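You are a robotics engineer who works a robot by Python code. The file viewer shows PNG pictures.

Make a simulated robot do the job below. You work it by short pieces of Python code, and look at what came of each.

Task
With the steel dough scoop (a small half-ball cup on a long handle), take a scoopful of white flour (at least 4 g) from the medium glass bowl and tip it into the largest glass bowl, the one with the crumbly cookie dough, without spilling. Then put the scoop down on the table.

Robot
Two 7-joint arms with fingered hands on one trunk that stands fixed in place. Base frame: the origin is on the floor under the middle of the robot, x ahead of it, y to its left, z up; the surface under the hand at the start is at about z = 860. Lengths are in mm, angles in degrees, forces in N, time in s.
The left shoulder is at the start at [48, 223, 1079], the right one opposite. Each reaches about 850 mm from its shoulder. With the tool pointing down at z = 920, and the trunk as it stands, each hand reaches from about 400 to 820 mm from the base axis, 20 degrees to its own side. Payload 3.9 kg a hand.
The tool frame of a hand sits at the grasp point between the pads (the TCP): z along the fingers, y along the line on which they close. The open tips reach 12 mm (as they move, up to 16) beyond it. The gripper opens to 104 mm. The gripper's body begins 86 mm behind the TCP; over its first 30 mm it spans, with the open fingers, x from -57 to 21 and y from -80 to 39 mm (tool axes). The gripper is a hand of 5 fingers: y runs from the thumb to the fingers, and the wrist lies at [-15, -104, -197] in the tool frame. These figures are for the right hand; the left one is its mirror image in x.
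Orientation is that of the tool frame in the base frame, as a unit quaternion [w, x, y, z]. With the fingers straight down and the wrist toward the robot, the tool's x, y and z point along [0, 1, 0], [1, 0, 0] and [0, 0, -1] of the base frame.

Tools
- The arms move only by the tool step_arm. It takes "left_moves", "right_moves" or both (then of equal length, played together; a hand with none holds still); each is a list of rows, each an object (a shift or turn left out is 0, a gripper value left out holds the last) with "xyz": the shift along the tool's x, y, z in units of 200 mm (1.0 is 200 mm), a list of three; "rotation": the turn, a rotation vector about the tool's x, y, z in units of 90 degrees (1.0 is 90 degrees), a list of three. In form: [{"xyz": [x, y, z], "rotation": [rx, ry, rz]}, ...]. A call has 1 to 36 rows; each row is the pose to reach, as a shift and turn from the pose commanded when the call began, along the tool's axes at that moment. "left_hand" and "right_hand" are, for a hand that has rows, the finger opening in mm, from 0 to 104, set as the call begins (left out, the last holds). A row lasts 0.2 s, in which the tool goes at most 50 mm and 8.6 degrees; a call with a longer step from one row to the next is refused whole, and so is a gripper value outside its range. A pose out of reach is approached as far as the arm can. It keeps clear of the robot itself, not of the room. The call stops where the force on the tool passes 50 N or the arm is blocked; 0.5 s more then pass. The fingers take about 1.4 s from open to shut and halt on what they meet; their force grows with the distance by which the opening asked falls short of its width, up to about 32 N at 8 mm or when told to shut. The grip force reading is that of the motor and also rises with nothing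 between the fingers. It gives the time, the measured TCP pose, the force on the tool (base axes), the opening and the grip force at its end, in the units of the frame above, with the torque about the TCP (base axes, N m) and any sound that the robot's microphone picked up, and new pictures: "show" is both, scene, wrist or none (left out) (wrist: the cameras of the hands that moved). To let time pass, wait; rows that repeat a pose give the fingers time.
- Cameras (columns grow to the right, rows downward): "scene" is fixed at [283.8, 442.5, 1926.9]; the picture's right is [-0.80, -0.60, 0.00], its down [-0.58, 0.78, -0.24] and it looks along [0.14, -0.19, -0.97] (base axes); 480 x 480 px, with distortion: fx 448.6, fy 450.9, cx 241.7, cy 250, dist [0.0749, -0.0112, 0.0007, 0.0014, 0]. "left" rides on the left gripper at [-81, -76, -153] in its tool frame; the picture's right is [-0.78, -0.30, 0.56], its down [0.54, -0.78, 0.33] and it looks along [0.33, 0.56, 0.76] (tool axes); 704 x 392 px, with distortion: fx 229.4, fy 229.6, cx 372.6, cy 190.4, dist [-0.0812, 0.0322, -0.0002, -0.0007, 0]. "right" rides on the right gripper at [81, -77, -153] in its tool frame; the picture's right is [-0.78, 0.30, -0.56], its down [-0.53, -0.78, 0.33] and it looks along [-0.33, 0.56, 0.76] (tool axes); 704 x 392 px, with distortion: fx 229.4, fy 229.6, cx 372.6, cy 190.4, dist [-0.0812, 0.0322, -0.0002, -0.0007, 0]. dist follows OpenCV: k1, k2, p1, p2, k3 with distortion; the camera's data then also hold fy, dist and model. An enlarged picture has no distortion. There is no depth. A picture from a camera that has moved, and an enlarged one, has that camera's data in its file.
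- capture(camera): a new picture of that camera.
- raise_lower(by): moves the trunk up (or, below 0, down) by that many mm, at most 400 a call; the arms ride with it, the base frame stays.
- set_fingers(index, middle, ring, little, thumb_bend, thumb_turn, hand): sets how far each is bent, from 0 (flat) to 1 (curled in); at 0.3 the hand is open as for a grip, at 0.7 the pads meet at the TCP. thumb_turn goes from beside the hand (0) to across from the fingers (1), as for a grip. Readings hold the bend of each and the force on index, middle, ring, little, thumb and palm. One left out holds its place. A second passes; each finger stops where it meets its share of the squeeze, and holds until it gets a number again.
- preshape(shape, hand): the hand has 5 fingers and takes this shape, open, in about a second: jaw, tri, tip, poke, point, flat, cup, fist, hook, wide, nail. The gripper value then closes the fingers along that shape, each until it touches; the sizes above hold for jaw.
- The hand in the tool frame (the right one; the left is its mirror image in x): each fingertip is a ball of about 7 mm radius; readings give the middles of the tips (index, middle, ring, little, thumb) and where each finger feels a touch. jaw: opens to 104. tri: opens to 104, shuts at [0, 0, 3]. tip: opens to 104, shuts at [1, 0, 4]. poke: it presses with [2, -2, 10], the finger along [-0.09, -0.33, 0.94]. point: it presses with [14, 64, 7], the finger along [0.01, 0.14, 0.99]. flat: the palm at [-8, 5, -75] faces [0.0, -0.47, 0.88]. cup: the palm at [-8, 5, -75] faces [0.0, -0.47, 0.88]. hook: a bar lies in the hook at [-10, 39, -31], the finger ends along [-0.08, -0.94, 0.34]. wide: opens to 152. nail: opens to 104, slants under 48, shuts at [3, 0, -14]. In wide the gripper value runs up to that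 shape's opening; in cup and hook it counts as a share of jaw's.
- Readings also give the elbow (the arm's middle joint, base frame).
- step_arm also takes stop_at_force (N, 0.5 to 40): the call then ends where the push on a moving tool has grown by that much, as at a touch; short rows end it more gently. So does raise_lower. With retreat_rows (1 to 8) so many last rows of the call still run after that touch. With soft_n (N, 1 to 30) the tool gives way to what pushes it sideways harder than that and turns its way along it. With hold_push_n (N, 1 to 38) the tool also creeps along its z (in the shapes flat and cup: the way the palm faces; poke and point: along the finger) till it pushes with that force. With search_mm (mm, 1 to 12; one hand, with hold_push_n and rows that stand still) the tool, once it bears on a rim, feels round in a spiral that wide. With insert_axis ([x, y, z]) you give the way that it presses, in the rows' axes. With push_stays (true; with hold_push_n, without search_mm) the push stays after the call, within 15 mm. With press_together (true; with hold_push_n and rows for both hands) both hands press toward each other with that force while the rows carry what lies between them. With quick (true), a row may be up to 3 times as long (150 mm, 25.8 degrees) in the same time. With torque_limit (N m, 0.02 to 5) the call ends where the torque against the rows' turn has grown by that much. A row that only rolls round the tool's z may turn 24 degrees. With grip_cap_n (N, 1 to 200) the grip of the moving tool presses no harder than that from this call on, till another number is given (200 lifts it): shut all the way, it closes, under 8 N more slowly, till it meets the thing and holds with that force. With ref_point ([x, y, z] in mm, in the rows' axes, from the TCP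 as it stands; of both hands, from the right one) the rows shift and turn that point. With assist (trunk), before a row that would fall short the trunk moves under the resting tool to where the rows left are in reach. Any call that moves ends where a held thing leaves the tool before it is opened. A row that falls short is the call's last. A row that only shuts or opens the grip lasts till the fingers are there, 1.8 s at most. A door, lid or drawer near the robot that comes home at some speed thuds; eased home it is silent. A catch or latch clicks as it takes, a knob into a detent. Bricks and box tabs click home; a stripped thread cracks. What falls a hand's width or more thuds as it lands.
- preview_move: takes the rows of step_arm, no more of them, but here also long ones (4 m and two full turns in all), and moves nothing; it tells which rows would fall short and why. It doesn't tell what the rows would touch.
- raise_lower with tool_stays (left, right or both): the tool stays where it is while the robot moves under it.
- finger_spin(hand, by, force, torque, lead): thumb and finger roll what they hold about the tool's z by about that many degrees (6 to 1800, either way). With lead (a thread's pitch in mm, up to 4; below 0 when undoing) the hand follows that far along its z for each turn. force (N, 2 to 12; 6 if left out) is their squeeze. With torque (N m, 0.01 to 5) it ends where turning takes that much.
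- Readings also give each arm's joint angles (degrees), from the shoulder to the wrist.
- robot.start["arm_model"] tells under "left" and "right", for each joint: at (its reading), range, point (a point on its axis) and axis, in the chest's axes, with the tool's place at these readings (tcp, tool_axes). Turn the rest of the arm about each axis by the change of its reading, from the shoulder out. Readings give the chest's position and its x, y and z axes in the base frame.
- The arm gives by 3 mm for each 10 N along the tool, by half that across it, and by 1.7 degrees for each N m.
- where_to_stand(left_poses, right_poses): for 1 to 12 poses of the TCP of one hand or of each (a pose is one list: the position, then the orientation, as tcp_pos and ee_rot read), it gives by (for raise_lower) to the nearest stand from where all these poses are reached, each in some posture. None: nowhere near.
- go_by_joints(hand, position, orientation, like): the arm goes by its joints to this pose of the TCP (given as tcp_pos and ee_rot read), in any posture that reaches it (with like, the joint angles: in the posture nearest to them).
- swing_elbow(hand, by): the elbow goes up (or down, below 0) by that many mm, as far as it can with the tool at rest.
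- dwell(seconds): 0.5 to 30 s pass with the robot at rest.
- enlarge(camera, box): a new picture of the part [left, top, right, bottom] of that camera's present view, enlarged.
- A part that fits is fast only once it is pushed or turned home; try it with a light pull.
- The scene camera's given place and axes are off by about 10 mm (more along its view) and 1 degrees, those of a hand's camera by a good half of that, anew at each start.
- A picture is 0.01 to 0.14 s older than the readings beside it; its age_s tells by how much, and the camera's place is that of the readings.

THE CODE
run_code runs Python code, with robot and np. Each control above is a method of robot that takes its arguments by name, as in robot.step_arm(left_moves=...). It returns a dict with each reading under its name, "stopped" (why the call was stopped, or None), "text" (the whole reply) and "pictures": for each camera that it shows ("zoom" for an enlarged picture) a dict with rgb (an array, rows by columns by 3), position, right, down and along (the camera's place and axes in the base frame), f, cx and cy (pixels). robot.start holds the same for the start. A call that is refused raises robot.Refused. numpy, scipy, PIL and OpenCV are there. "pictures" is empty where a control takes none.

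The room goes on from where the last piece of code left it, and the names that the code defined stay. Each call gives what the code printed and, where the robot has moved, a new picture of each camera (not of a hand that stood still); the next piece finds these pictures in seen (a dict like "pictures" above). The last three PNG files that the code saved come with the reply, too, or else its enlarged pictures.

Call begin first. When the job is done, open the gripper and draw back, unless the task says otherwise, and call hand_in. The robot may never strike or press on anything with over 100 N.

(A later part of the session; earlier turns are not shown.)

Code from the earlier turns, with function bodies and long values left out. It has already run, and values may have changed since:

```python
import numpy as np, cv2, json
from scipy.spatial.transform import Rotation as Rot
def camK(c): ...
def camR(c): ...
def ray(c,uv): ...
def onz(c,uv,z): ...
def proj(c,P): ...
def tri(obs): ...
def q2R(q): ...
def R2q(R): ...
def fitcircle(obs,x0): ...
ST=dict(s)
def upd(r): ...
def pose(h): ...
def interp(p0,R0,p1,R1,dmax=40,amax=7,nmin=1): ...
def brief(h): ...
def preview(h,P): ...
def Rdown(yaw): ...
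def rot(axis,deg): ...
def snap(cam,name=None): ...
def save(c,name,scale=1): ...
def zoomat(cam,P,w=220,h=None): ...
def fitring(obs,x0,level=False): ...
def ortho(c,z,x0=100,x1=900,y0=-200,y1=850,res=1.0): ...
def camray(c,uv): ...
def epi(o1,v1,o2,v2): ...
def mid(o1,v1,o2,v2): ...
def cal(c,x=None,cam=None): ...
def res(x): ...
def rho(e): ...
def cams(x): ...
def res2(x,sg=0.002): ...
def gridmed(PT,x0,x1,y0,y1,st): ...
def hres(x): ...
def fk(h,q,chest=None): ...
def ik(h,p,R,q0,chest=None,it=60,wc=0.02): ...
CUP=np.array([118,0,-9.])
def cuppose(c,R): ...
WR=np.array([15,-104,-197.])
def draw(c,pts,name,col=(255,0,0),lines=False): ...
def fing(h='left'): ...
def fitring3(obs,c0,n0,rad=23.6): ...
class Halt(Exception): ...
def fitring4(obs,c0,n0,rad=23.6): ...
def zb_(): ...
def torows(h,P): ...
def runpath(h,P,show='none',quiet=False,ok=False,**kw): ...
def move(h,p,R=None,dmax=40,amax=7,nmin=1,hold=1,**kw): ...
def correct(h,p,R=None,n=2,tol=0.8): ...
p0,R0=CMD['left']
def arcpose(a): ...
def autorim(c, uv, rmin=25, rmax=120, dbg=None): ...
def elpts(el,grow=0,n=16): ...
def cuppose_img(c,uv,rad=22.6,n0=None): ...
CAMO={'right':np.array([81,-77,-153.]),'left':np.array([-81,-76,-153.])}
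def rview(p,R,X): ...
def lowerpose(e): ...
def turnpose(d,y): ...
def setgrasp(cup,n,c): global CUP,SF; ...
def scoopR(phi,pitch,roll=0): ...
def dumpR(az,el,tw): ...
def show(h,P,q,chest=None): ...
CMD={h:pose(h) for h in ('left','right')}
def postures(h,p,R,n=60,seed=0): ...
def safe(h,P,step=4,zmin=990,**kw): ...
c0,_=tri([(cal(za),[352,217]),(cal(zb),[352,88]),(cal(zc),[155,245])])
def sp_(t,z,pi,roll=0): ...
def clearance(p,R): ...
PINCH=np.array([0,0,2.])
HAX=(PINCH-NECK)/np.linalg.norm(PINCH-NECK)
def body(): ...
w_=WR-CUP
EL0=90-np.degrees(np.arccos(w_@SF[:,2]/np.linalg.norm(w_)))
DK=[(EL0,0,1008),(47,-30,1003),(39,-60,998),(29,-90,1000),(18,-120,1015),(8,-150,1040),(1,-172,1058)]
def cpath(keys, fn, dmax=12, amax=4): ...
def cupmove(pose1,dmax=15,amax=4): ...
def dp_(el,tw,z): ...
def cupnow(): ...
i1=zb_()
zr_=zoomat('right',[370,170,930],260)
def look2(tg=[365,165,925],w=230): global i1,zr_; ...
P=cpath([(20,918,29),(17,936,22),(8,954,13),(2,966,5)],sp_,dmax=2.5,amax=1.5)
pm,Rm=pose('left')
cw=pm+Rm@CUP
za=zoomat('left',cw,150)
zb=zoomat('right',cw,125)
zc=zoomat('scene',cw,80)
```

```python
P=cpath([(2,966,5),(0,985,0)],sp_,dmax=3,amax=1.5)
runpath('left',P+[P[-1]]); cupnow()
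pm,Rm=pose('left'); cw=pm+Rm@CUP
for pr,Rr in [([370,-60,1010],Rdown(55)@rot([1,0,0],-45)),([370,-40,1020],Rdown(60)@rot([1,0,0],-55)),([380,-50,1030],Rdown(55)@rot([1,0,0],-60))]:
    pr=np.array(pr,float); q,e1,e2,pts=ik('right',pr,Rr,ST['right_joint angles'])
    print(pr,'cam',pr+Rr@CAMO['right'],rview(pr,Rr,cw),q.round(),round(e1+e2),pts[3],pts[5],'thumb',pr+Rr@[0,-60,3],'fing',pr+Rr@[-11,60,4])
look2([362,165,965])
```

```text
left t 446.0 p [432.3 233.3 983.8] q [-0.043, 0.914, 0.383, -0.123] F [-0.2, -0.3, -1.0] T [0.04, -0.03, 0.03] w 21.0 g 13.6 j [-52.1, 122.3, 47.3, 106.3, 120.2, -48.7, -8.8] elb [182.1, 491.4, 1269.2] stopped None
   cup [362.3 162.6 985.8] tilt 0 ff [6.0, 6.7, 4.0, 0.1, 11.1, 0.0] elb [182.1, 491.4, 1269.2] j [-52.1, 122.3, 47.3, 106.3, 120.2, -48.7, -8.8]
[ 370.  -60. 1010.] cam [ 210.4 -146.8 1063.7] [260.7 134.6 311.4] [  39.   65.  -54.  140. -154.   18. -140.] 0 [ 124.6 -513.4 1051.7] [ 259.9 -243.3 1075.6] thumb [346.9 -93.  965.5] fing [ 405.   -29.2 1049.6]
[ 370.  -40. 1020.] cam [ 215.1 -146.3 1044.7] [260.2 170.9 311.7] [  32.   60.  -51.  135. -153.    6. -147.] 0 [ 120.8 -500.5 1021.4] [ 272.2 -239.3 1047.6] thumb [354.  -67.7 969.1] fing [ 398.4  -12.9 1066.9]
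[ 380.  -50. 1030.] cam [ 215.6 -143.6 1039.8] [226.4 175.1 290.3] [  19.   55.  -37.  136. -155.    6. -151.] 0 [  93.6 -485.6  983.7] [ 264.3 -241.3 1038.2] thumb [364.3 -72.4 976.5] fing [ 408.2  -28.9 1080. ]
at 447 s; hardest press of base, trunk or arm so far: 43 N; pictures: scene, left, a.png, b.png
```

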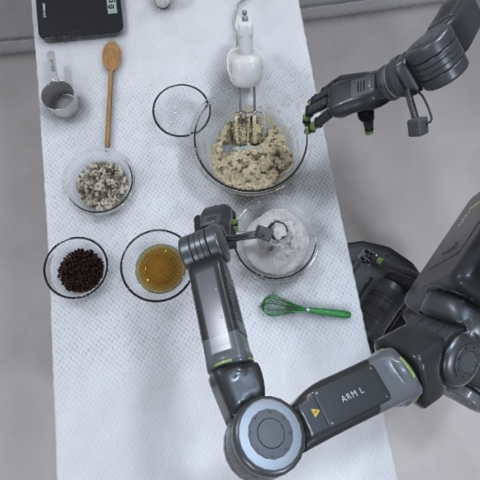

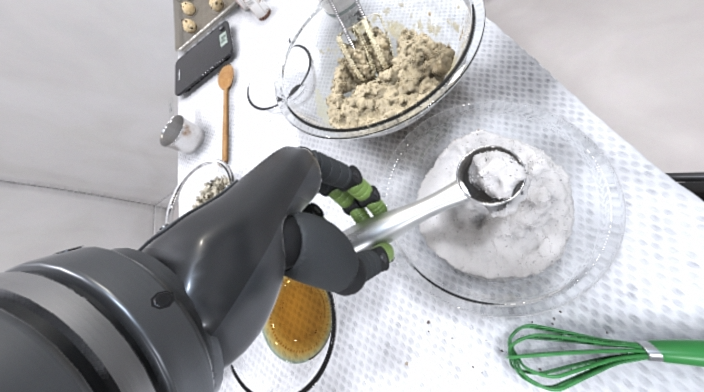

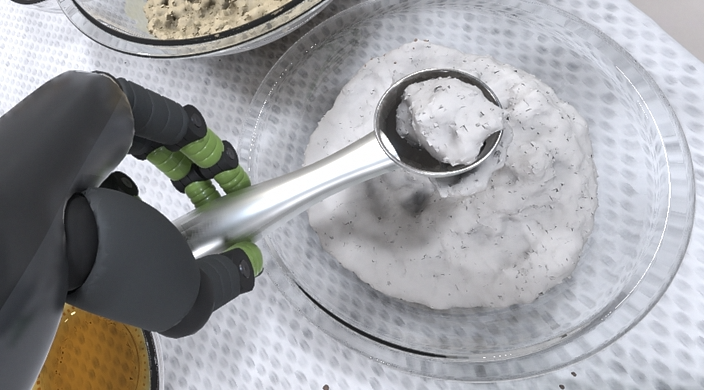

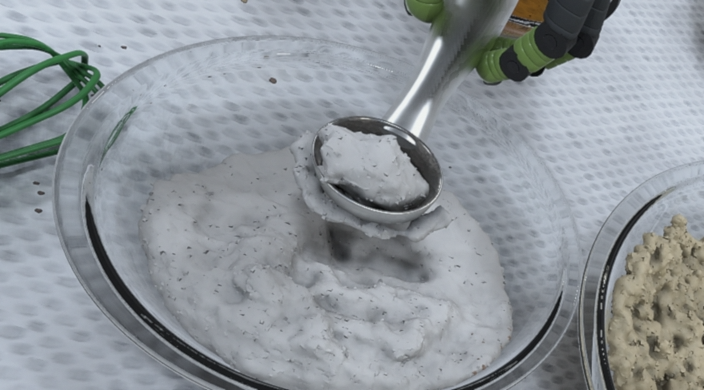

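```python
Robs=Rdown(55)@rot([1,0,0],-45); pobs=np.array([362,-70,1020.])
pc,Rc=CMD['right']; preview('right',[(pobs,Robs)])
P=interp(pc,Rc,pobs,Robs,dmax=20,amax=6)
safe('right',P+[P[-1]]*2,step=6,zmin=900)
zb=zoomat('right',cw,118); save(zb,'a')
```

```text
right hand would fall short: row 1 (row 1: joint 4 at its end (1 is at the shoulder); short by 38.0 mm and 20.0 degrees; another posture of the arm reaches the last pose; with assist the robot looks for a place from which the rows are in reach)
right fingertips at the last pose, as now bent (base frame): [[382.0, -30.0, 1061.0], [397.0, -39.0, 1061.0], [410.0, -50.0, 1064.0], [413.0, -71.0, 1076.0], [338.0, -103.0, 978.0]]
>> right hand out of reach, approached as far as the arm can: row 6 (row 6: joint 4 at its end (1 is at the shoulder); short by 6.0 mm and 3.0 degrees)
STOPPED None err 9.438749917229416
right t 452.0 p [ 364.2  -68.8 1029.1] q [0.109, 0.288, 0.885, 0.349] F [-0.2, -0.2, 0.5] T [-0.01, 0.01, 0.03] w 97.2 g 0.0 j [48.5, 69.2, -59.8, 142.5, -152.8, 20.4, -133.9] elb [123.6, -522.5, 1086.0] stopped None
Traceback (most recent call last):
  File "code84", line 5, in <module>
    safe('right',P+[P[-1]]*2,step=6,zmin=900)
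    ~~~~^^^^^^^^^^^^^^^^^^^^^^^^^^^^^^^^^^^^^
  File "code64", line 4, in safe
    runpath(h,P[i:i+step],quiet=True,**kw)
    ~~~~~~~^^^^^^^^^^^^^^^^^^^^^^^^^^^^^^^
  File "code26", line 18, in runpath
    if not ok: raise Halt(r['stopped'])
               ^^^^^^^^^^^^^^^^^^^^^^^^
Halt: None
at 452 s; hardest press of base, trunk or arm so far: 43 N; pictures: scene, right
```

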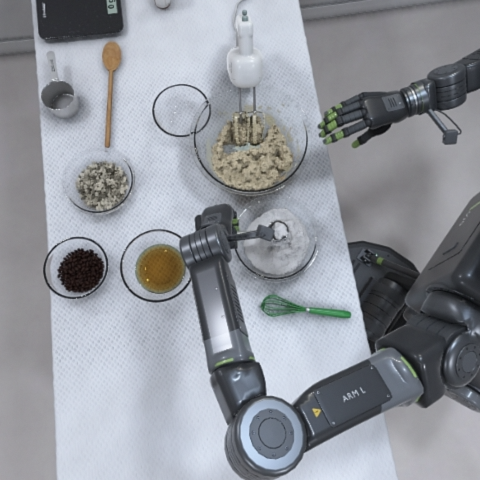

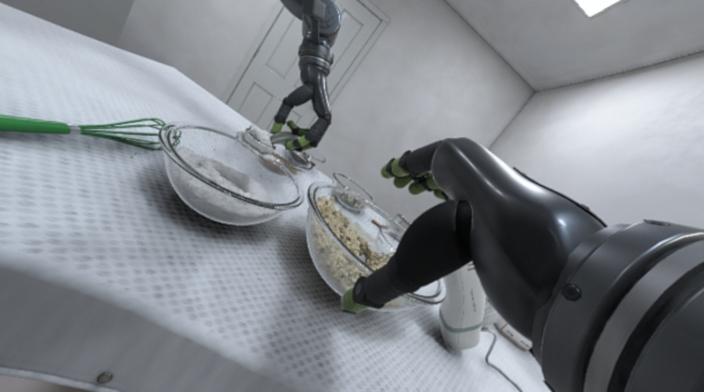

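```python
zb=zoomat('right',cw,100); save(zb,'a')
zb2=zoomat('right',[362,165,945],200); save(zb2,'b')
c_=cal(zb); print(c_['position'],np.linalg.norm(c_['position']-cw)/c_['f'])
```

```text
[ 202.1 -155.7 1083.9] 0.24359004031250187
at 454 s; hardest press of base, trunk or arm so far: 43 N; pictures: a.png, b.png
```

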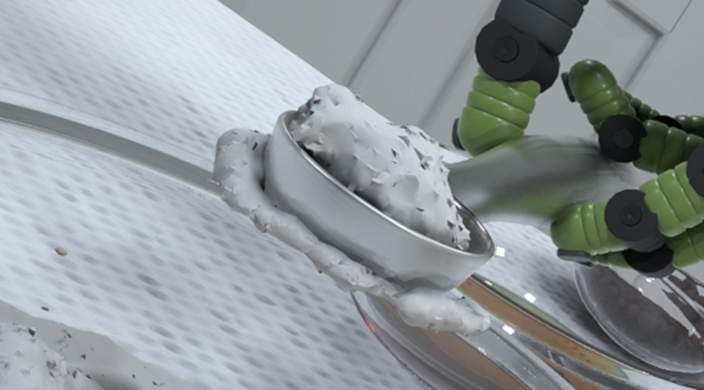

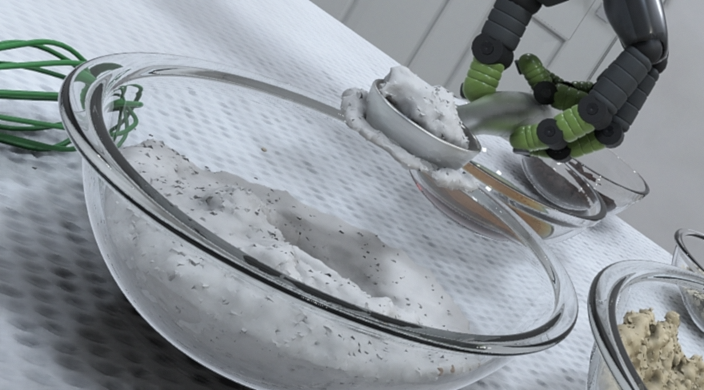

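```python
pm,Rm=pose('left')
ob=[(cal(i1),[[375,120],[440,69],[503,122],[440,175],[394,84],[485,85],[485,160],[394,159]]),(cal(zr_),[[314,148],[355,117],[443,182],[400,212],[323,124],[410,135],[352,200],[434,202]]),(cal(zb),[[279,122],[290,111],[494,250],[478,258],[330,177],[400,226],[475,217]])]
cc,nn,e_,P=fitring4(ob,pm+Rm@CUP,Rm@SF[:,2],23.7); print(cc,np.round(nn,2).tolist(),round(e_,2),'tool',Rm.T@(cc-pm),np.round(Rm.T@nn,3).tolist())
a_=np.cross(nn,[1,0,0]);a_/=np.linalg.norm(a_);b_=np.cross(nn,a_)
g=np.mgrid[-30:30.1:1,-30:30.1:1,-22:25.1:1].reshape(3,-1).T; X=cc+g@np.array([a_,b_,nn])
def inpoly(c_,poly,X):
    m=np.zeros(c_['rgb'].shape[:2],np.uint8); cv2.fillPoly(m,[np.array(poly,np.int32)],1)
    U=np.round(proj(cal(c_),X)).astype(int); return m[np.clip(U[:,1],0,391),np.clip(U[:,0],0,703)]>0
pz,Rz=za['tool']; Xza=(X-pm)@Rm@Rz.T+pz
m1=inpoly(za,[(258,190),(275,135),(300,112),(345,100),(385,85),(430,98),(462,112),(485,135),(492,152),(530,170),(552,192),(530,222),(490,255),(475,292),(435,314),(400,314),(365,303),(345,275),(300,255),(265,230)],Xza)
m2=inpoly(zr_,[(320,128),(335,124),(358,134),(395,138),(405,158),(428,185),(425,198),(420,240),(340,240),(310,190),(322,178),(322,150)],X)
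m3=inpoly(zb,[(297,122),(318,88),(340,85),(362,103),(392,125),(415,126),(447,150),(455,195),(470,238),(463,250),(440,330),(250,220)],X)
for gap in (1,3,5):
    Ri,Di=23-gap,19-gap; rr=np.hypot(g[:,0],g[:,1])
    inside=np.where(g[:,2]<=0,(rr/Ri)**2+(g[:,2]/Di)**2<=1,True); m=m1&m2&m3&inside
    print(gap,'ml',m.sum()/1000,'below rim',(m&(g[:,2]<=0)).sum()/1000,'top',g[m,2].max())
```

```text
[362.6 162.3 985.7] [0.07, -0.02, 1.0] 0.96 tool [-97.4   2.3  17.8] [-0.155, -0.113, -0.981]
Traceback (most recent call last):
  File "code86", line 11, in <module>
    m1=inpoly(za,[(258,190),(275,135),(300,112),(345,100),(385,85),(430,98),(462,112),(485,135),(492,152),(530,170),(552,192),(530,222),(490,255),(475,292),(435,314),(400,314),(365,303),(345,275),(300,255),(265,230)],Xza)
  File "code86", line 9, in inpoly
    U=np.round(proj(cal(c_),X)).astype(int); return m[np.clip(U[:,1],0,391),np.clip(U[:,0],0,703)]>0
                                                    ~^^^^^^^^^^^^^^^^^^^^^^^^^^^^^^^^^^^^^^^^^^^^^
IndexError: index 390 is out of bounds for axis 0 with size 390
at 454 s; hardest press of base, trunk or arm so far: 43 N; pictures: none, as the robot has not moved
```

```python
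def inpoly(c_,poly,X):
    m=np.zeros(c_['rgb'].shape[:2],np.uint8); cv2.fillPoly(m,[np.array(poly,np.int32)],1)
    U=np.round(proj(cal(c_),X)).astype(int); return m[np.clip(U[:,1],0,m.shape[0]-1),np.clip(U[:,0],0,m.shape[1]-1)]>0
m1=inpoly(za,[(258,190),(275,135),(300,112),(345,100),(385,85),(430,98),(462,112),(485,135),(492,152),(530,170),(552,192),(530,222),(490,255),(475,292),(435,314),(400,314),(365,303),(345,275),(300,255),(265,230)],Xza)
m2=inpoly(zr_,[(320,128),(335,124),(358,134),(395,138),(405,158),(428,185),(425,198),(420,240),(340,240),(310,190),(322,178),(322,150)],X)
m3=inpoly(zb,[(297,122),(318,88),(340,85),(362,103),(392,125),(415,126),(447,150),(455,195),(470,238),(463,250),(440,330),(250,220)],X)
for gap in (1,3,5):
    Ri,Di=23-gap,19-gap; rr=np.hypot(g[:,0],g[:,1])
    inside=np.where(g[:,2]<=0,(rr/Ri)**2+(g[:,2]/Di)**2<=1,True); m=m1&m2&m3&inside
    print(gap,'ml',m.sum()/1000,'below rim',(m&(g[:,2]<=0)).sum()/1000,'top',g[m,2].max())
```

```text
1 ml 23.317 below rim 14.062 top 16.0
3 ml 20.536 below rim 11.281 top 16.0
5 ml 17.851 below rim 8.596 top 16.0
at 454 s; hardest press of base, trunk or arm so far: 43 N; pictures: none, as the robot has not moved
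```

```python
pc,Rc=CMD['right']
P=interp(pc,Rc,np.array([360,-130,1130.]),Rdown(25),dmax=20,amax=6)
safe('right',P+[P[-1]]*2,step=6,zmin=900)
setgrasp([-97.6,1.8,17.6],[-0.175,-0.14,-0.975],[-97.6,1.8,22])
w_=WR-CUP; EL0=90-np.degrees(np.arccos(w_@SF[:,2]/np.linalg.norm(w_))); print(EL0)
DK=[(EL0,0,1010),(46,-30,1003),(38,-60,997),(28,-90,996),(17,-120,1008),(7,-150,1030),(0,-172,1045)]
print([clearance(*dp_(*k)) for k in DK])
p0,R0=CMD['left']; c0=p0+R0@CUP
P=cupmove(cuppose([c0[0],c0[1],1010],scoopR(-120,0)),dmax=4,amax=2.5)
runpath('left',P+[P[-1]]); cupnow()
i1=zb_(); save(i1,'a'); zr_=zoomat('right',[420,120,980],240); save(zr_,'b')
```

```text
>> right hand out of reach, approached as far as the arm can: row 1 (row 1: joint 4 at its end (1 is at the shoulder); short by 5.0 mm and 2.0 degrees)
STOPPED None err 72.78141551553145
right t 457.0 p [ 363.2  -72.8 1033.6] q [0.098, 0.31, 0.888, 0.325] F [-0.3, 0.0, -0.6] T [0.01, 0.0, -0.02] w 97.2 g 0.0 j [53.2, 69.5, -60.7, 143.9, -147.1, 25.9, -134.2] elb [130.8, -524.9, 1092.7] stopped None
Traceback (most recent call last):
  File "code88", line 4, in <module>
    safe('right',P+[P[-1]]*2,step=6,zmin=900)
    ~~~~^^^^^^^^^^^^^^^^^^^^^^^^^^^^^^^^^^^^^
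  File "code64", line 4, in safe
    runpath(h,P[i:i+step],quiet=True,**kw)
    ~~~~~~~^^^^^^^^^^^^^^^^^^^^^^^^^^^^^^^
  File "code26", line 18, in runpath
    if not ok: raise Halt(r['stopped'])
               ^^^^^^^^^^^^^^^^^^^^^^^^
Halt: None
at 457 s; hardest press of base, trunk or arm so far: 43 N; pictures: scene, right
```

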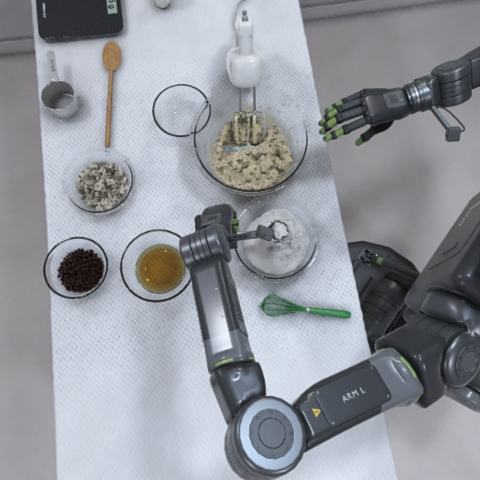

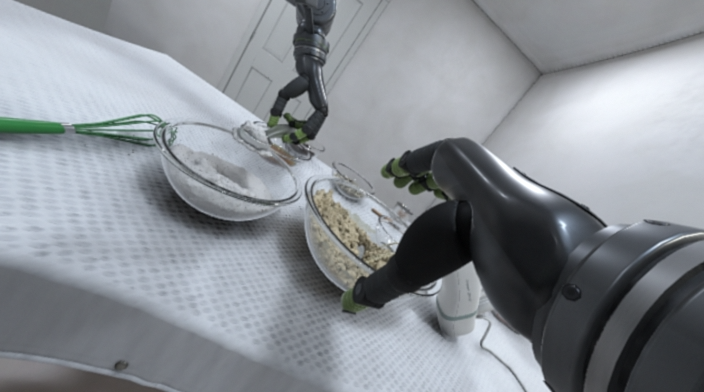

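```python
pc,Rc=CMD['right']
way=[(pc+[20,10,30],Rc),(np.array([385,-45,1120.]),Rdown(33)),(np.array([360,-130,1130.]),Rdown(25))]
r=preview('right',way)
if r['text'].startswith('every row'):
    for p_,R_ in way:
        pc,Rc=CMD['right']; safe('right',interp(pc,Rc,p_,R_,dmax=20,amax=6),step=6,zmin=900)
```

```text
every row is in reach
right fingertips at the last pose, as now bent (base frame): [[411.0, -100.0, 1128.0], [419.0, -115.0, 1127.0], [427.0, -130.0, 1131.0], [432.0, -144.0, 1150.0], [307.0, -155.0, 1129.0]]
right t 459.8 p [ 383.   -60.  1062.8] q [0.098, 0.309, 0.888, 0.325] F [-0.6, 0.0, -0.2] T [0.03, 0.01, 0.0] w 97.2 g 0.0 j [61.6, 65.0, -61.2, 141.5, -138.6, 30.6, -136.9] elb [158.5, -510.7, 1098.9] stopped None
right t 462.7 p [ 386.4  -43.7 1121.8] q [0.0, 0.476, 0.879, -0.001] F [-0.3, 0.1, 0.6] T [0.01, 0.0, 0.0] w 97.2 g 0.0 j [98.3, 35.0, -65.3, 122.6, -101.0, 89.6, -126.4] elb [298.0, -395.7, 1208.1] stopped None
right t 464.1 p [ 361.3 -130.2 1130.1] q [0.002, 0.536, 0.844, 0.002] F [-0.2, -0.5, -0.7] T [-0.01, -0.01, 0.01] w 97.2 g 0.0 j [98.4, 50.1, -59.8, 131.3, -95.3, 92.7, -124.8] elb [240.8, -463.4, 1207.3] stopped None
at 464 s; hardest press of base, trunk or arm so far: 43 N; pictures: scene, right
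```

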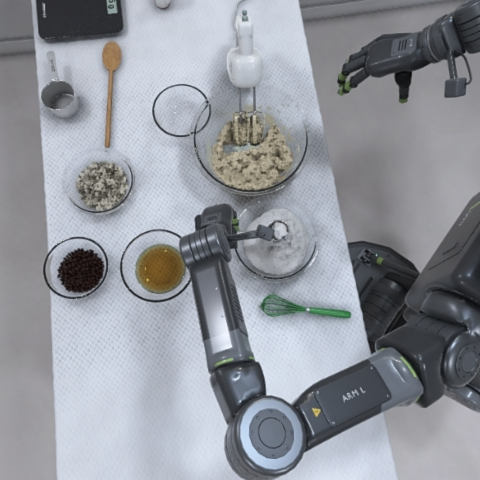

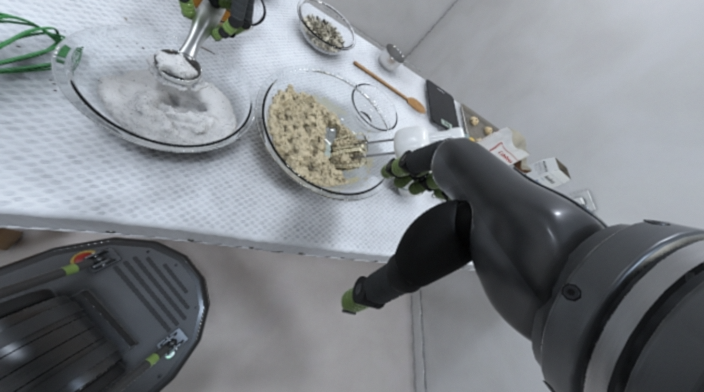

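```python
setgrasp([-97.6,1.8,17.6],[-0.175,-0.14,-0.975],[-97.6,1.8,22])
w_=WR-CUP; EL0=90-np.degrees(np.arccos(w_@SF[:,2]/np.linalg.norm(w_))); print(EL0)
DK=[(EL0,0,1010),(46,-30,1003),(38,-60,997),(28,-90,996),(17,-120,1008),(7,-150,1030),(0,-172,1045)]
print([clearance(*dp_(*k)) for k in DK])
p0,R0=CMD['left']; c0=p0+R0@CUP
P=cupmove(cuppose([c0[0]+8,c0[1]-5,1010],scoopR(-105,0)),dmax=4,amax=2.5)
runpath('left',P+[P[-1]]); cupnow()
i1=zb_(); save(i1,'a'); zr_=zoomat('right',[420,120,980],240); save(zr_,'b')
P=cupmove(dp_(*DK[0]),dmax=9,amax=2.5); print(len(P),[min(v[0] for v in clearance(*x).values()) for x in P])
r=preview('left',P[::2]+[dp_(*k) for k in DK])
```

```text
50.57196861852415
[{'flour': (60, 'handle'), 'dough': (22, 'tip'), 'honey': (122, 'handle')}, {'flour': (81, 'tip'), 'dough': (32, 'tip'), 'honey': (123, 'handle')}, {'flour': (93, 'cup'), 'dough': (46, 'tip'), 'honey': (157, 'handle')}, {'flour': (91, 'cam'), 'dough': (71, 'hand'), 'honey': (182, 'hand')}, {'flour': (70, 'cam'), 'dough': (65, 'cam'), 'honey': (164, 'hand')}, {'flour': (40, 'cam'), 'dough': (53, 'cam'), 'honey': (134, 'cam')}, {'flour': (15, 'cam'), 'dough': (46, 'cam'), 'honey': (108, 'cam')}]
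left t 469.5 p [ 396.3  253.9 1011.1] q [-0.005, 0.788, 0.605, -0.114] F [-1.0, -0.2, -0.1] T [0.01, 0.01, 0.02] w 21.0 g 13.9 j [-31.9, 113.8, 33.2, 123.6, 95.9, -47.6, 37.7] elb [115.3, 517.3, 1280.7] stopped None
   cup [ 371.1  158.  1010.6] tilt 0 ff [5.9, 6.6, 3.8, 0.0, 11.1, 0.1] elb [115.3, 517.3, 1280.7] j [-31.9, 113.8, 33.2, 123.6, 95.9, -47.6, 37.7]
22 [51, 50, 48, 41, 35, 29, 24, 20, 17, 15, 15, 17, 19, 23, 25, 25, 25, 25, 25, 24, 23, 22]
every row is in reach
left fingertips at the last pose, as now bent (base frame): [[456.0, 38.0, 1111.0], [447.0, 39.0, 1127.0], [428.0, 84.0, 1128.0], [420.0, 79.0, 1139.0], [465.0, 72.0, 1122.0]]
at 470 s; hardest press of base, trunk or arm so far: 43 N; pictures: scene, left, a.png, b.png
```

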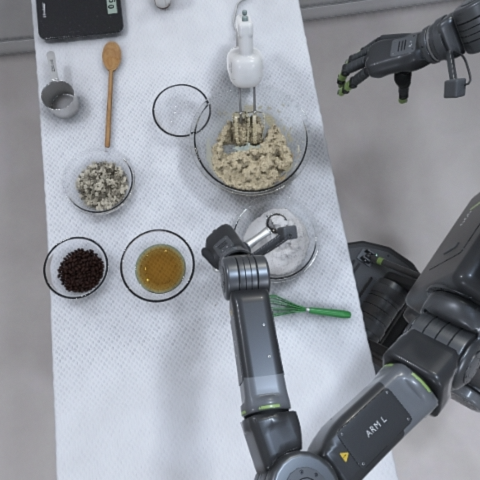

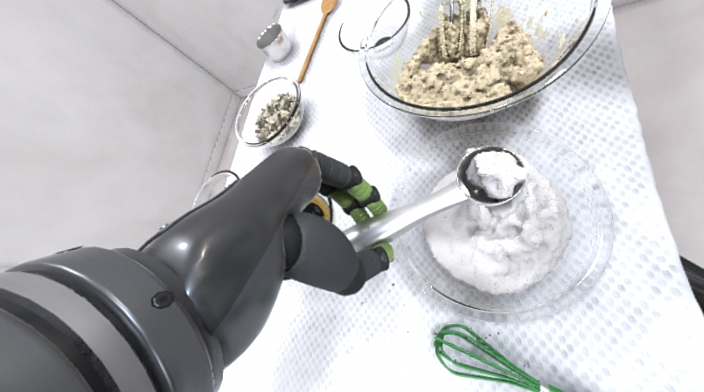

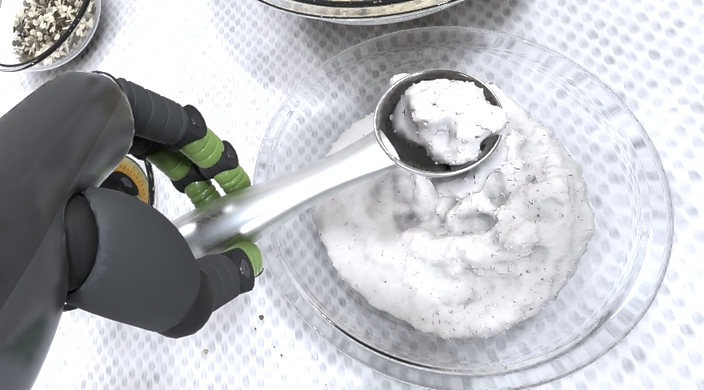

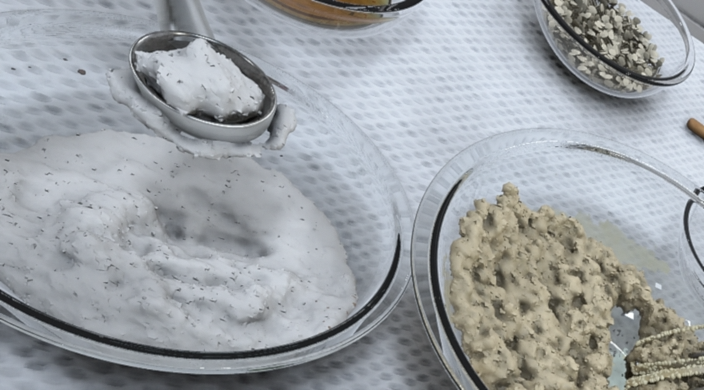

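```python
p0,R0=CMD['left']; p1,R1=dp_(EL0,0,1012)
ca,cb=p0+R0@CUP,p1+R1@CUP; rv=Rot.from_matrix(R0.T@R1).as_rotvec()
n=20; P=[]
for t in np.arange(1,n+1)/n:
    u=3*t*t-2*t**3
    P.append(cuppose(ca+(cb-ca)*u+[0,0,6*np.sin(np.pi*u)],R0@Rot.from_rotvec(rv*u).as_matrix()))
runpath('left',P+[P[-1]]); cupnow()
i1=zb_(); save(i1,'a'); zr_=zoomat('right',[480,70,960],240); save(zr_,'b')
```

```text
left t 477.0 p [ 495.4  132.  1013. ] q [0.025, 0.606, 0.787, -0.11] F [-0.7, 0.5, -0.8] T [0.05, -0.01, 0.01] w 21.0 g 13.6 j [-50.7, 144.8, 51.4, 110.4, 82.7, -54.6, 93.9] elb [252.8, 398.3, 1327.1] stopped None
   cup [ 521.2   36.2 1012.5] tilt 0 ff [5.9, 6.6, 3.9, 0.1, 11.0, 0.0] elb [252.8, 398.3, 1327.1] j [-50.7, 144.8, 51.4, 110.4, 82.7, -54.6, 93.9]
at 477 s; hardest press of base, trunk or arm so far: 43 N; pictures: scene, left, a.png, b.png
```

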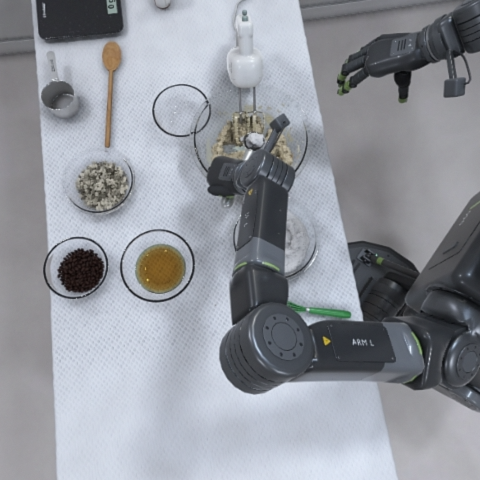

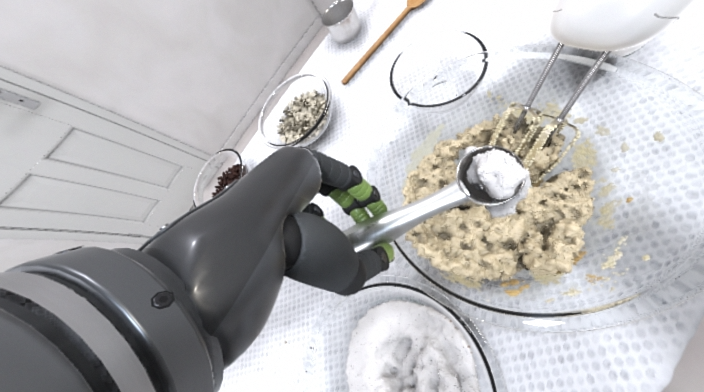

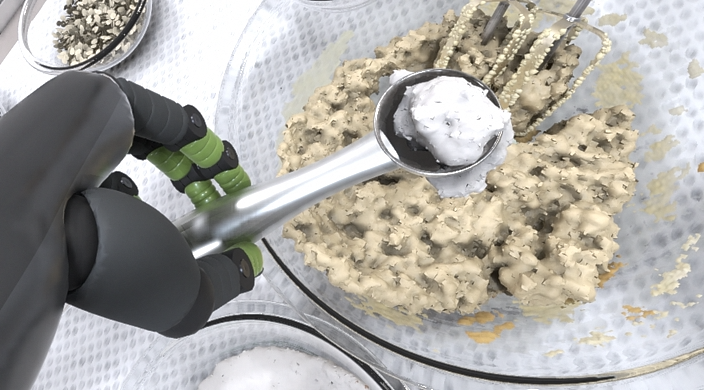

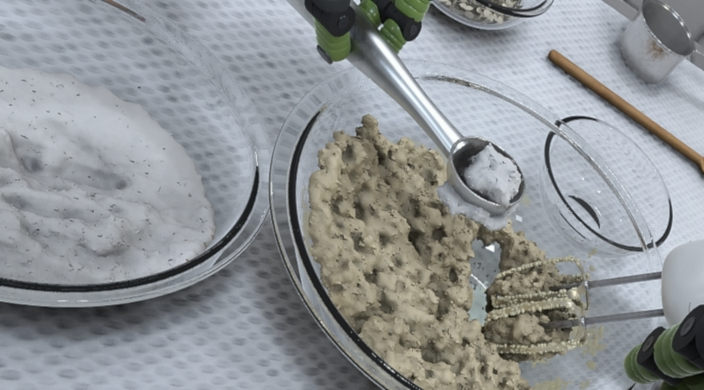

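```python
DK=[(EL0,0,1012),(46,-30,1000),(38,-60,982),(28,-90,975),(17,-120,992),(7,-150,1026),(0,-172,1045)]
P=cpath(DK[:5],dp_,amax=4); print(len(P),[min(v[0] for v in clearance(*x).values()) for x in P])
r=robot.preview_move(left_moves=torows('left',P[::2]+[dp_(*k) for k in DK[4:]])); print(r['text'][:200])
assert r['text'].startswith('every row') and min(min(v[0] for v in clearance(*x).values()) for x in P)>12
runpath('left',P+[P[-1]]); cupnow()
i1=zb_(); save(i1,'a'); zr_=zoomat('right',[500,50,950],220); save(zr_,'b')
```

```text
32 [24, 25, 25, 26, 27, 28, 29, 29, 29, 28, 28, 29, 29, 30, 31, 32, 34, 37, 39, 42, 45, 47, 49, 50, 55, 59, 62, 63, 62, 61, 60, 60]
every row is in reach
left fingertips at the last pose, as now bent (base frame): [[456.0, 38.0, 1111.0], [447.0, 39.0, 1127.0], [428.0, 84.0, 1128.0], [420.0, 79.0, 1139.0], [465.0, 72.0, 1122.0]]
left t 486.2 p [ 523.7   87.9 1078.8] q [0.232, 0.75, 0.11, 0.609] F [-0.5, 0.2, -0.8] T [0.0, -0.03, 0.02] w 21.0 g 13.4 j [-64.4, 134.7, 38.9, 121.8, -61.1, -52.7, 93.2] elb [247.3, 445.7, 1253.1] stopped None
   cup [517.7  38.9 992.8] tilt 94 ff [6.1, 6.5, 3.1, 0.0, 11.6, 0.0] elb [247.3, 445.7, 1253.1] j [-64.4, 134.7, 38.9, 121.8, -61.1, -52.7, 93.2]
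at 486 s; hardest press of base, trunk or arm so far: 43 N; pictures: scene, left, a.png, b.png
```

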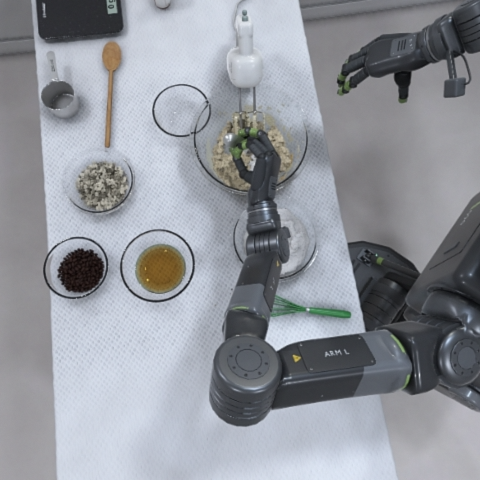

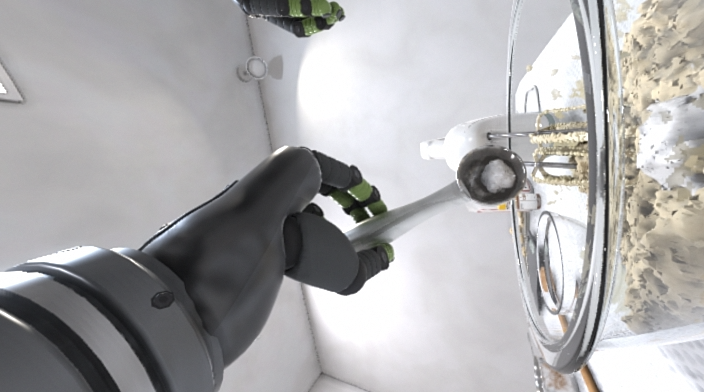

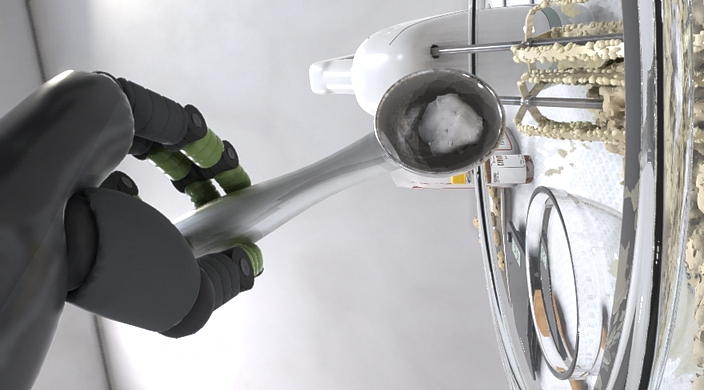

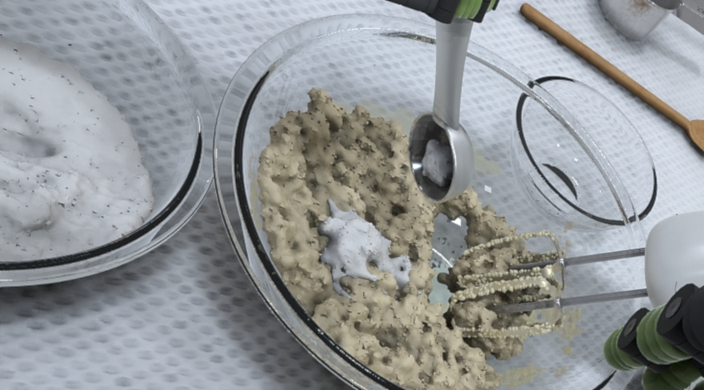

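```python
P=cpath(DK[4:],dp_,amax=4); print(len(P),[min(v[0] for v in clearance(*x).values()) for x in P])
runpath('left',P+[P[-1]]*3); cupnow()
upd(robot.dwell(seconds=2)); fing()
i1=zb_(); save(i1,'a'); zr_=zoomat('right',[490,60,970],260); save(zr_,'b')
```

```text
14 [59, 59, 58, 55, 51, 46, 42, 38, 33, 29, 25, 21, 18, 15]
left t 492.0 p [ 455.5   59.1 1119.7] q [0.148, 0.467, -0.161, 0.857] F [-0.6, 0.1, -1.1] T [-0.01, 0.02, -0.01] w 21.0 g 11.4 j [-65.2, 136.3, 33.8, 121.3, -92.1, -61.5, 60.3] elb [253.9, 438.8, 1252.6] stopped None
   cup [ 518.8   40.1 1045.7] tilt 129 ff [6.7, 5.6, 0.1, 0.1, 11.3, 0.0] elb [253.9, 438.8, 1252.6] j [-65.2, 136.3, 33.8, 121.3, -92.1, -61.5, 60.3]
[6.6, 5.6, 0.0, 0.0, 11.3, 0.0] [[-10.3, 19.2, 3.9], [7.7, 18.8, 4.7], [24.0, -14.5, -26.3], [36.3, -8.1, -26.4], [-2.4, -16.2, 2.8]] [[-9.9, 13.8, 5.0], [7.0, 16.0, 2.0], None, None, [-2.6, -10.8, 1.5]] [0.6, 0.6, 0.82, 0.79, 0.61, 1.0]
at 494 s; hardest press of base, trunk or arm so far: 43 N; pictures: scene, left, a.png, b.png
```

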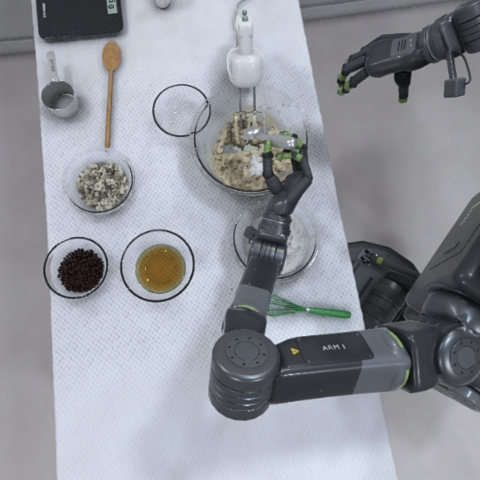

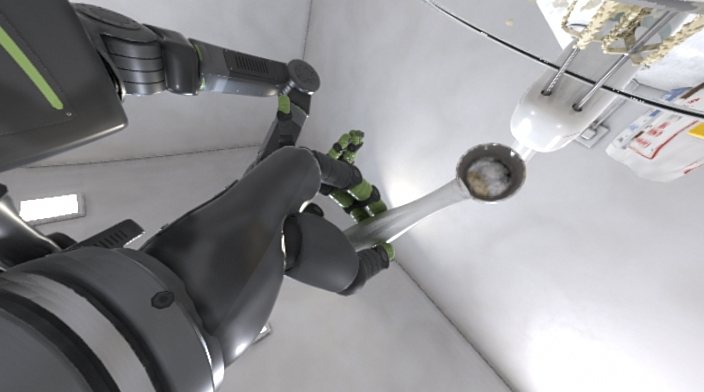

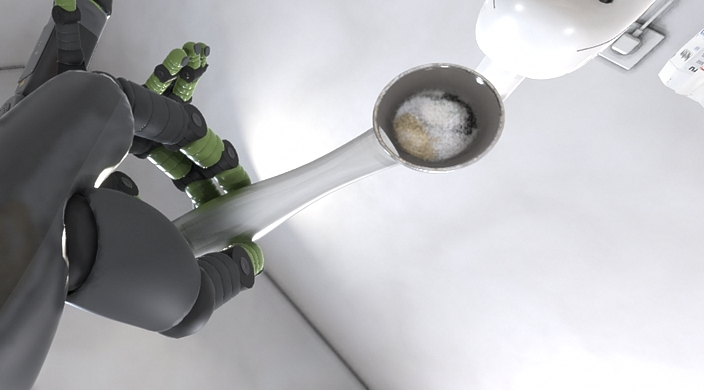

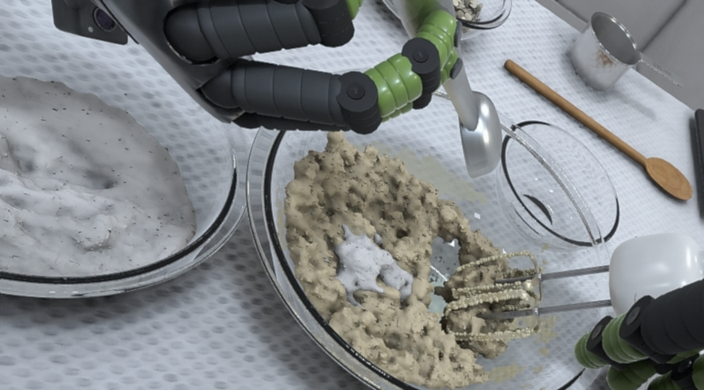

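```python
DKu=[(0,-172,1045),(7,-150,1040),(17,-120,1025),(28,-90,1020),(38,-60,1020),(46,-30,1025),(EL0,0,1030)]
P=cpath(DKu,dp_,amax=6); safe('left',P+[P[-1]],step=12); cupnow()
i1=zb_(); save(i1,'a')
P=cupmove(cuppose([490,130,1040],scoopR(-95,10)),dmax=15,amax=5); safe('left',P+[P[-1]]*2,step=12); cupnow()
za=zoomat('left',[505,35,915],150); save(za,'b')
zb=zoomat('right',[505,35,915],118); save(zb,'c')
```

```text
left t 504.4 p [ 493.7  135.4 1032.3] q [0.027, 0.605, 0.788, -0.111] F [0.1, 0.1, -0.4] T [0.02, 0.03, 0.0] w 21.0 g 12.4 j [-48.2, 144.7, 51.4, 110.2, 85.9, -55.2, 91.8] elb [242.0, 397.7, 1336.1] stopped None
   cup [ 519.8   39.7 1032.2] tilt 0 ff [6.0, 5.7, 3.4, 0.0, 10.9, 0.1] elb [242.0, 397.7, 1336.1] j [-48.2, 144.7, 51.4, 110.2, 85.9, -55.2, 91.8]
left t 506.8 p [ 498.7  225.8 1059.3] q [-0.054, 0.733, 0.676, -0.047] F [-0.4, -0.4, -0.9] T [0.03, 0.01, 0.01] w 21.0 g 12.7 j [-44.9, 133.6, 50.6, 105.5, 93.5, -57.8, 50.5] elb [204.3, 449.9, 1321.9] stopped None
   cup [ 490.1  128.7 1041.2] tilt 10 ff [6.1, 5.5, 3.3, 0.1, 10.7, 0.0] elb [204.3, 449.9, 1321.9] j [-44.9, 133.6, 50.6, 105.5, 93.5, -57.8, 50.5]
at 507 s; hardest press of base, trunk or arm so far: 43 N; pictures: scene, left, a.png, b.png, c.png
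```

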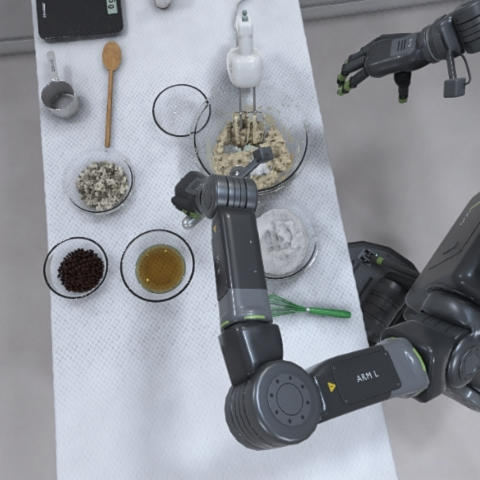

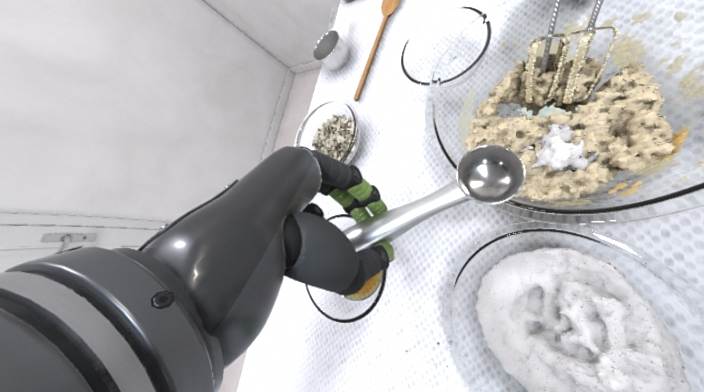

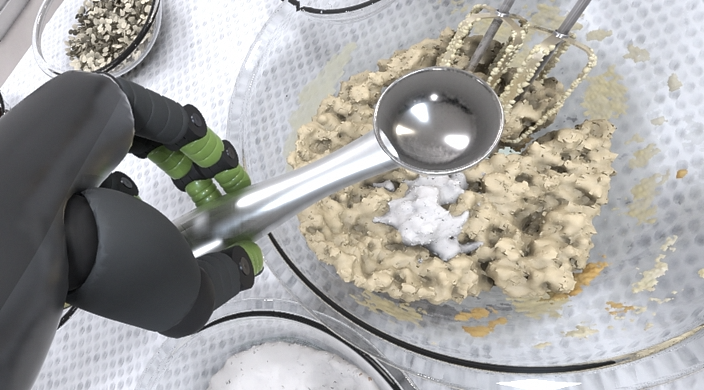

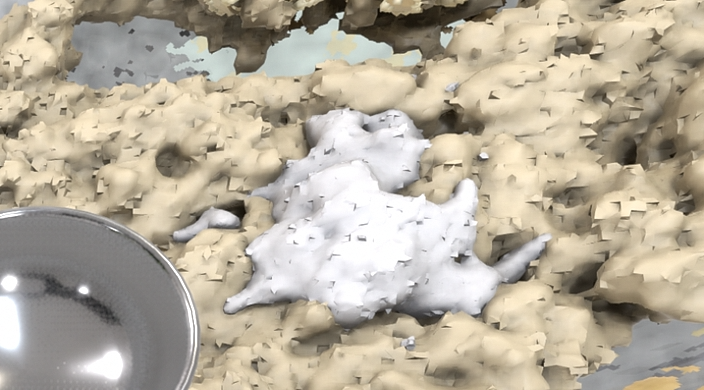

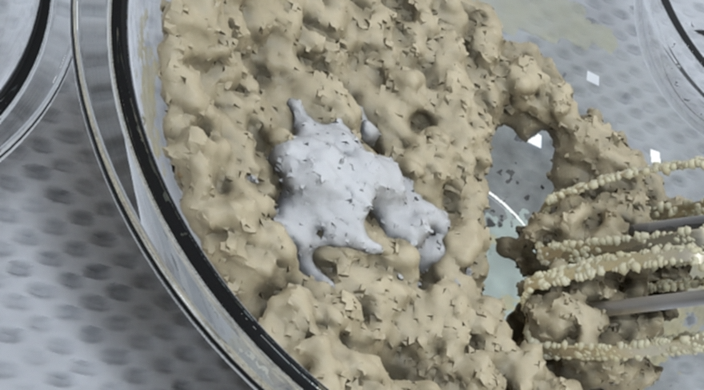

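```python
P3,_=tri([(cal(za),[345,200]),(cal(zb),[335,185])]); print(P3,_)
poly=np.array([(308,120),(345,110),(410,113),(428,145),(412,180),(385,190),(440,203),(465,180),(478,200),(472,255),(500,275),(478,312),(400,310),(345,322),(300,298),(228,312),(255,275),(248,245),(278,215),(262,192),(305,160)],float)
Q=onz(cal(za),poly,P3[2]-5); print('area mm2',cv2.contourArea(Q[:,:2].astype(np.float32)),Q[:,:2].mean(0))
RP=Rdown(35)@rot([0,1,0],-np.degrees(np.arctan2(-HAX[2],HAX[0]))); print(np.degrees(np.arctan2(-HAX[2],HAX[0])),np.round(RP@SF[:,2],2).tolist())
PP=np.array([455,668,873.5])-RP@PINCH; print(PP,PP+RP@CUP)
way=[(np.array([470,430,1060.]),Rdown(10)@rot([0,1,0],-12)),(PP+[0,0,130],RP),(PP,RP)]
r=preview('left',way)
assert r['text'].startswith('every row')
for p_,R_ in way[:2]:
    pc,Rc=CMD['left']; safe('left',interp(pc,Rc,p_,R_,dmax=25,amax=6),step=5)
cupnow()
```

```text
[503.8  40.7 908.2] [array([ 2.6, 23. ]), array([18.6, -0.6])]
area mm2 1953.1263922506769 [503.2  35.6]
14.718312967666241 [-0.16, -0.02, 0.99]
[454.7 668.4 875.4] [512.9 588.5 883.2]
every row is in reach
left fingertips at the last pose, as now bent (base frame): [[476.0, 669.0, 875.0], [466.0, 683.0, 870.0], [426.0, 683.0, 896.0], [423.0, 697.0, 892.0], [442.0, 656.0, 875.0]]
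left t 513.3 p [ 469.6  425.7 1060.5] q [0.079, 0.639, 0.762, -0.069] F [-0.1, 0.3, -1.4] T [0.0, -0.04, 0.0] w 21.0 g 13.1 j [-32.8, 98.4, 44.1, 103.9, 88.6, -59.5, 36.1] elb [70.9, 545.0, 1213.8] stopped None
left t 516.7 p [ 455.7  665.7 1007.3] q [0.114, 0.457, 0.88, -0.06] F [0.3, -0.9, -1.4] T [0.04, 0.02, -0.02] w 21.0 g 12.5 j [-32.2, 92.5, 36.1, 71.3, 92.1, -52.9, 22.5] elb [52.8, 549.2, 1185.5] stopped None
   cup [ 514.   585.9 1015.2] tilt 9 ff [5.8, 5.5, 3.6, 0.0, 10.7, 0.0] elb [52.8, 549.2, 1185.5] j [-32.2, 92.5, 36.1, 71.3, 92.1, -52.9, 22.5]
at 517 s; hardest press of base, trunk or arm so far: 43 N; pictures: scene, left
```

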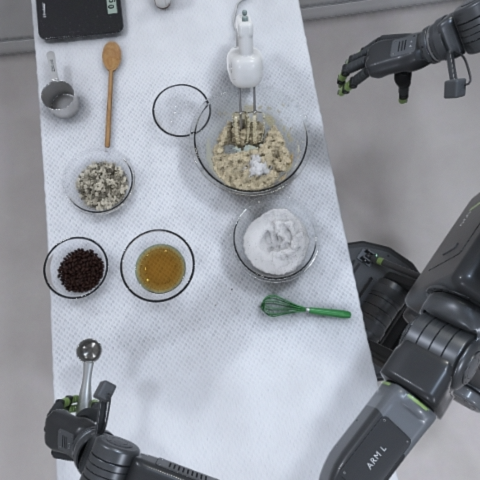

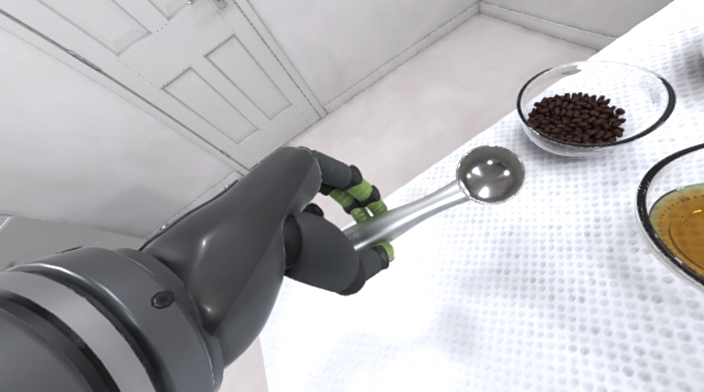

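```python
pc,Rc=CMD['left']; safe('left',interp(pc,Rc,PP+[0,0,14],RP,dmax=15),step=4)
r=move('left',PP+[0,0,-2.5],RP,dmax=1.2,stop_at_force=1.8,ok=True); fing()
upd(robot.dwell(seconds=1.5)); print(ST['left_mean force']); brief('left')
i1=zb_(); save(i1,'a')
```

```text
left t 522.0 p [454.3 666.  891.4] q [0.113, 0.457, 0.88, -0.061] F [0.7, -0.3, -0.6] T [0.02, 0.0, -0.01] w 21.0 g 13.1 j [-48.9, 97.1, 25.8, 69.2, 107.6, -28.7, 18.5] elb [71.9, 544.6, 1192.9] stopped None
STOPPED stopped in row 14 (left hand): the force on the tool changed by as much as was asked; the commanded pose now lies on the row's line, as far along as the tool got err 3.89034261121925
left t 525.3 p [454.8 665.9 875.9] q [0.112, 0.457, 0.88, -0.06] F [0.0, -0.1, 0.0] T [0.08, 0.02, -0.02] w 21.0 g 13.5 j [-52.8, 99.3, 24.4, 67.6, 114.2, -24.8, 15.0] elb [82.4, 546.4, 1192.2] stopped stopped in row 14 (left hand): the force on the tool changed by as much as was asked; the commanded pose now lies on the row's line, as far along as the tool got
[5.8, 5.4, 5.2, 0.0, 11.3, 0.0] [[-10.3, 19.2, 3.9], [7.7, 18.8, 4.7], [24.0, -14.5, -26.3], [36.3, -8.1, -26.4], [-2.4, -16.2, 2.8]] [[-9.7, 13.9, 5.5], [6.9, 15.8, 2.5], [29.5, 3.6, -18.9], None, [-2.4, -11.1, 0.8]] [0.61, 0.6, 0.83, 0.79, 0.61, 1.0]
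[0.02, -0.36, 0.04]
left t 526.8 p [454.8 665.8 876. ] q [0.112, 0.457, 0.88, -0.06] F [0.2, -0.3, 0.7] T [0.07, 0.04, 0.02] w 21.0 g 14.2 j [-52.8, 99.2, 24.4, 67.7, 114.2, -24.8, 15.0] elb [82.4, 546.4, 1192.2] stopped None
at 527 s; hardest press of base, trunk or arm so far: 43 N; pictures: scene, left, a.png
```

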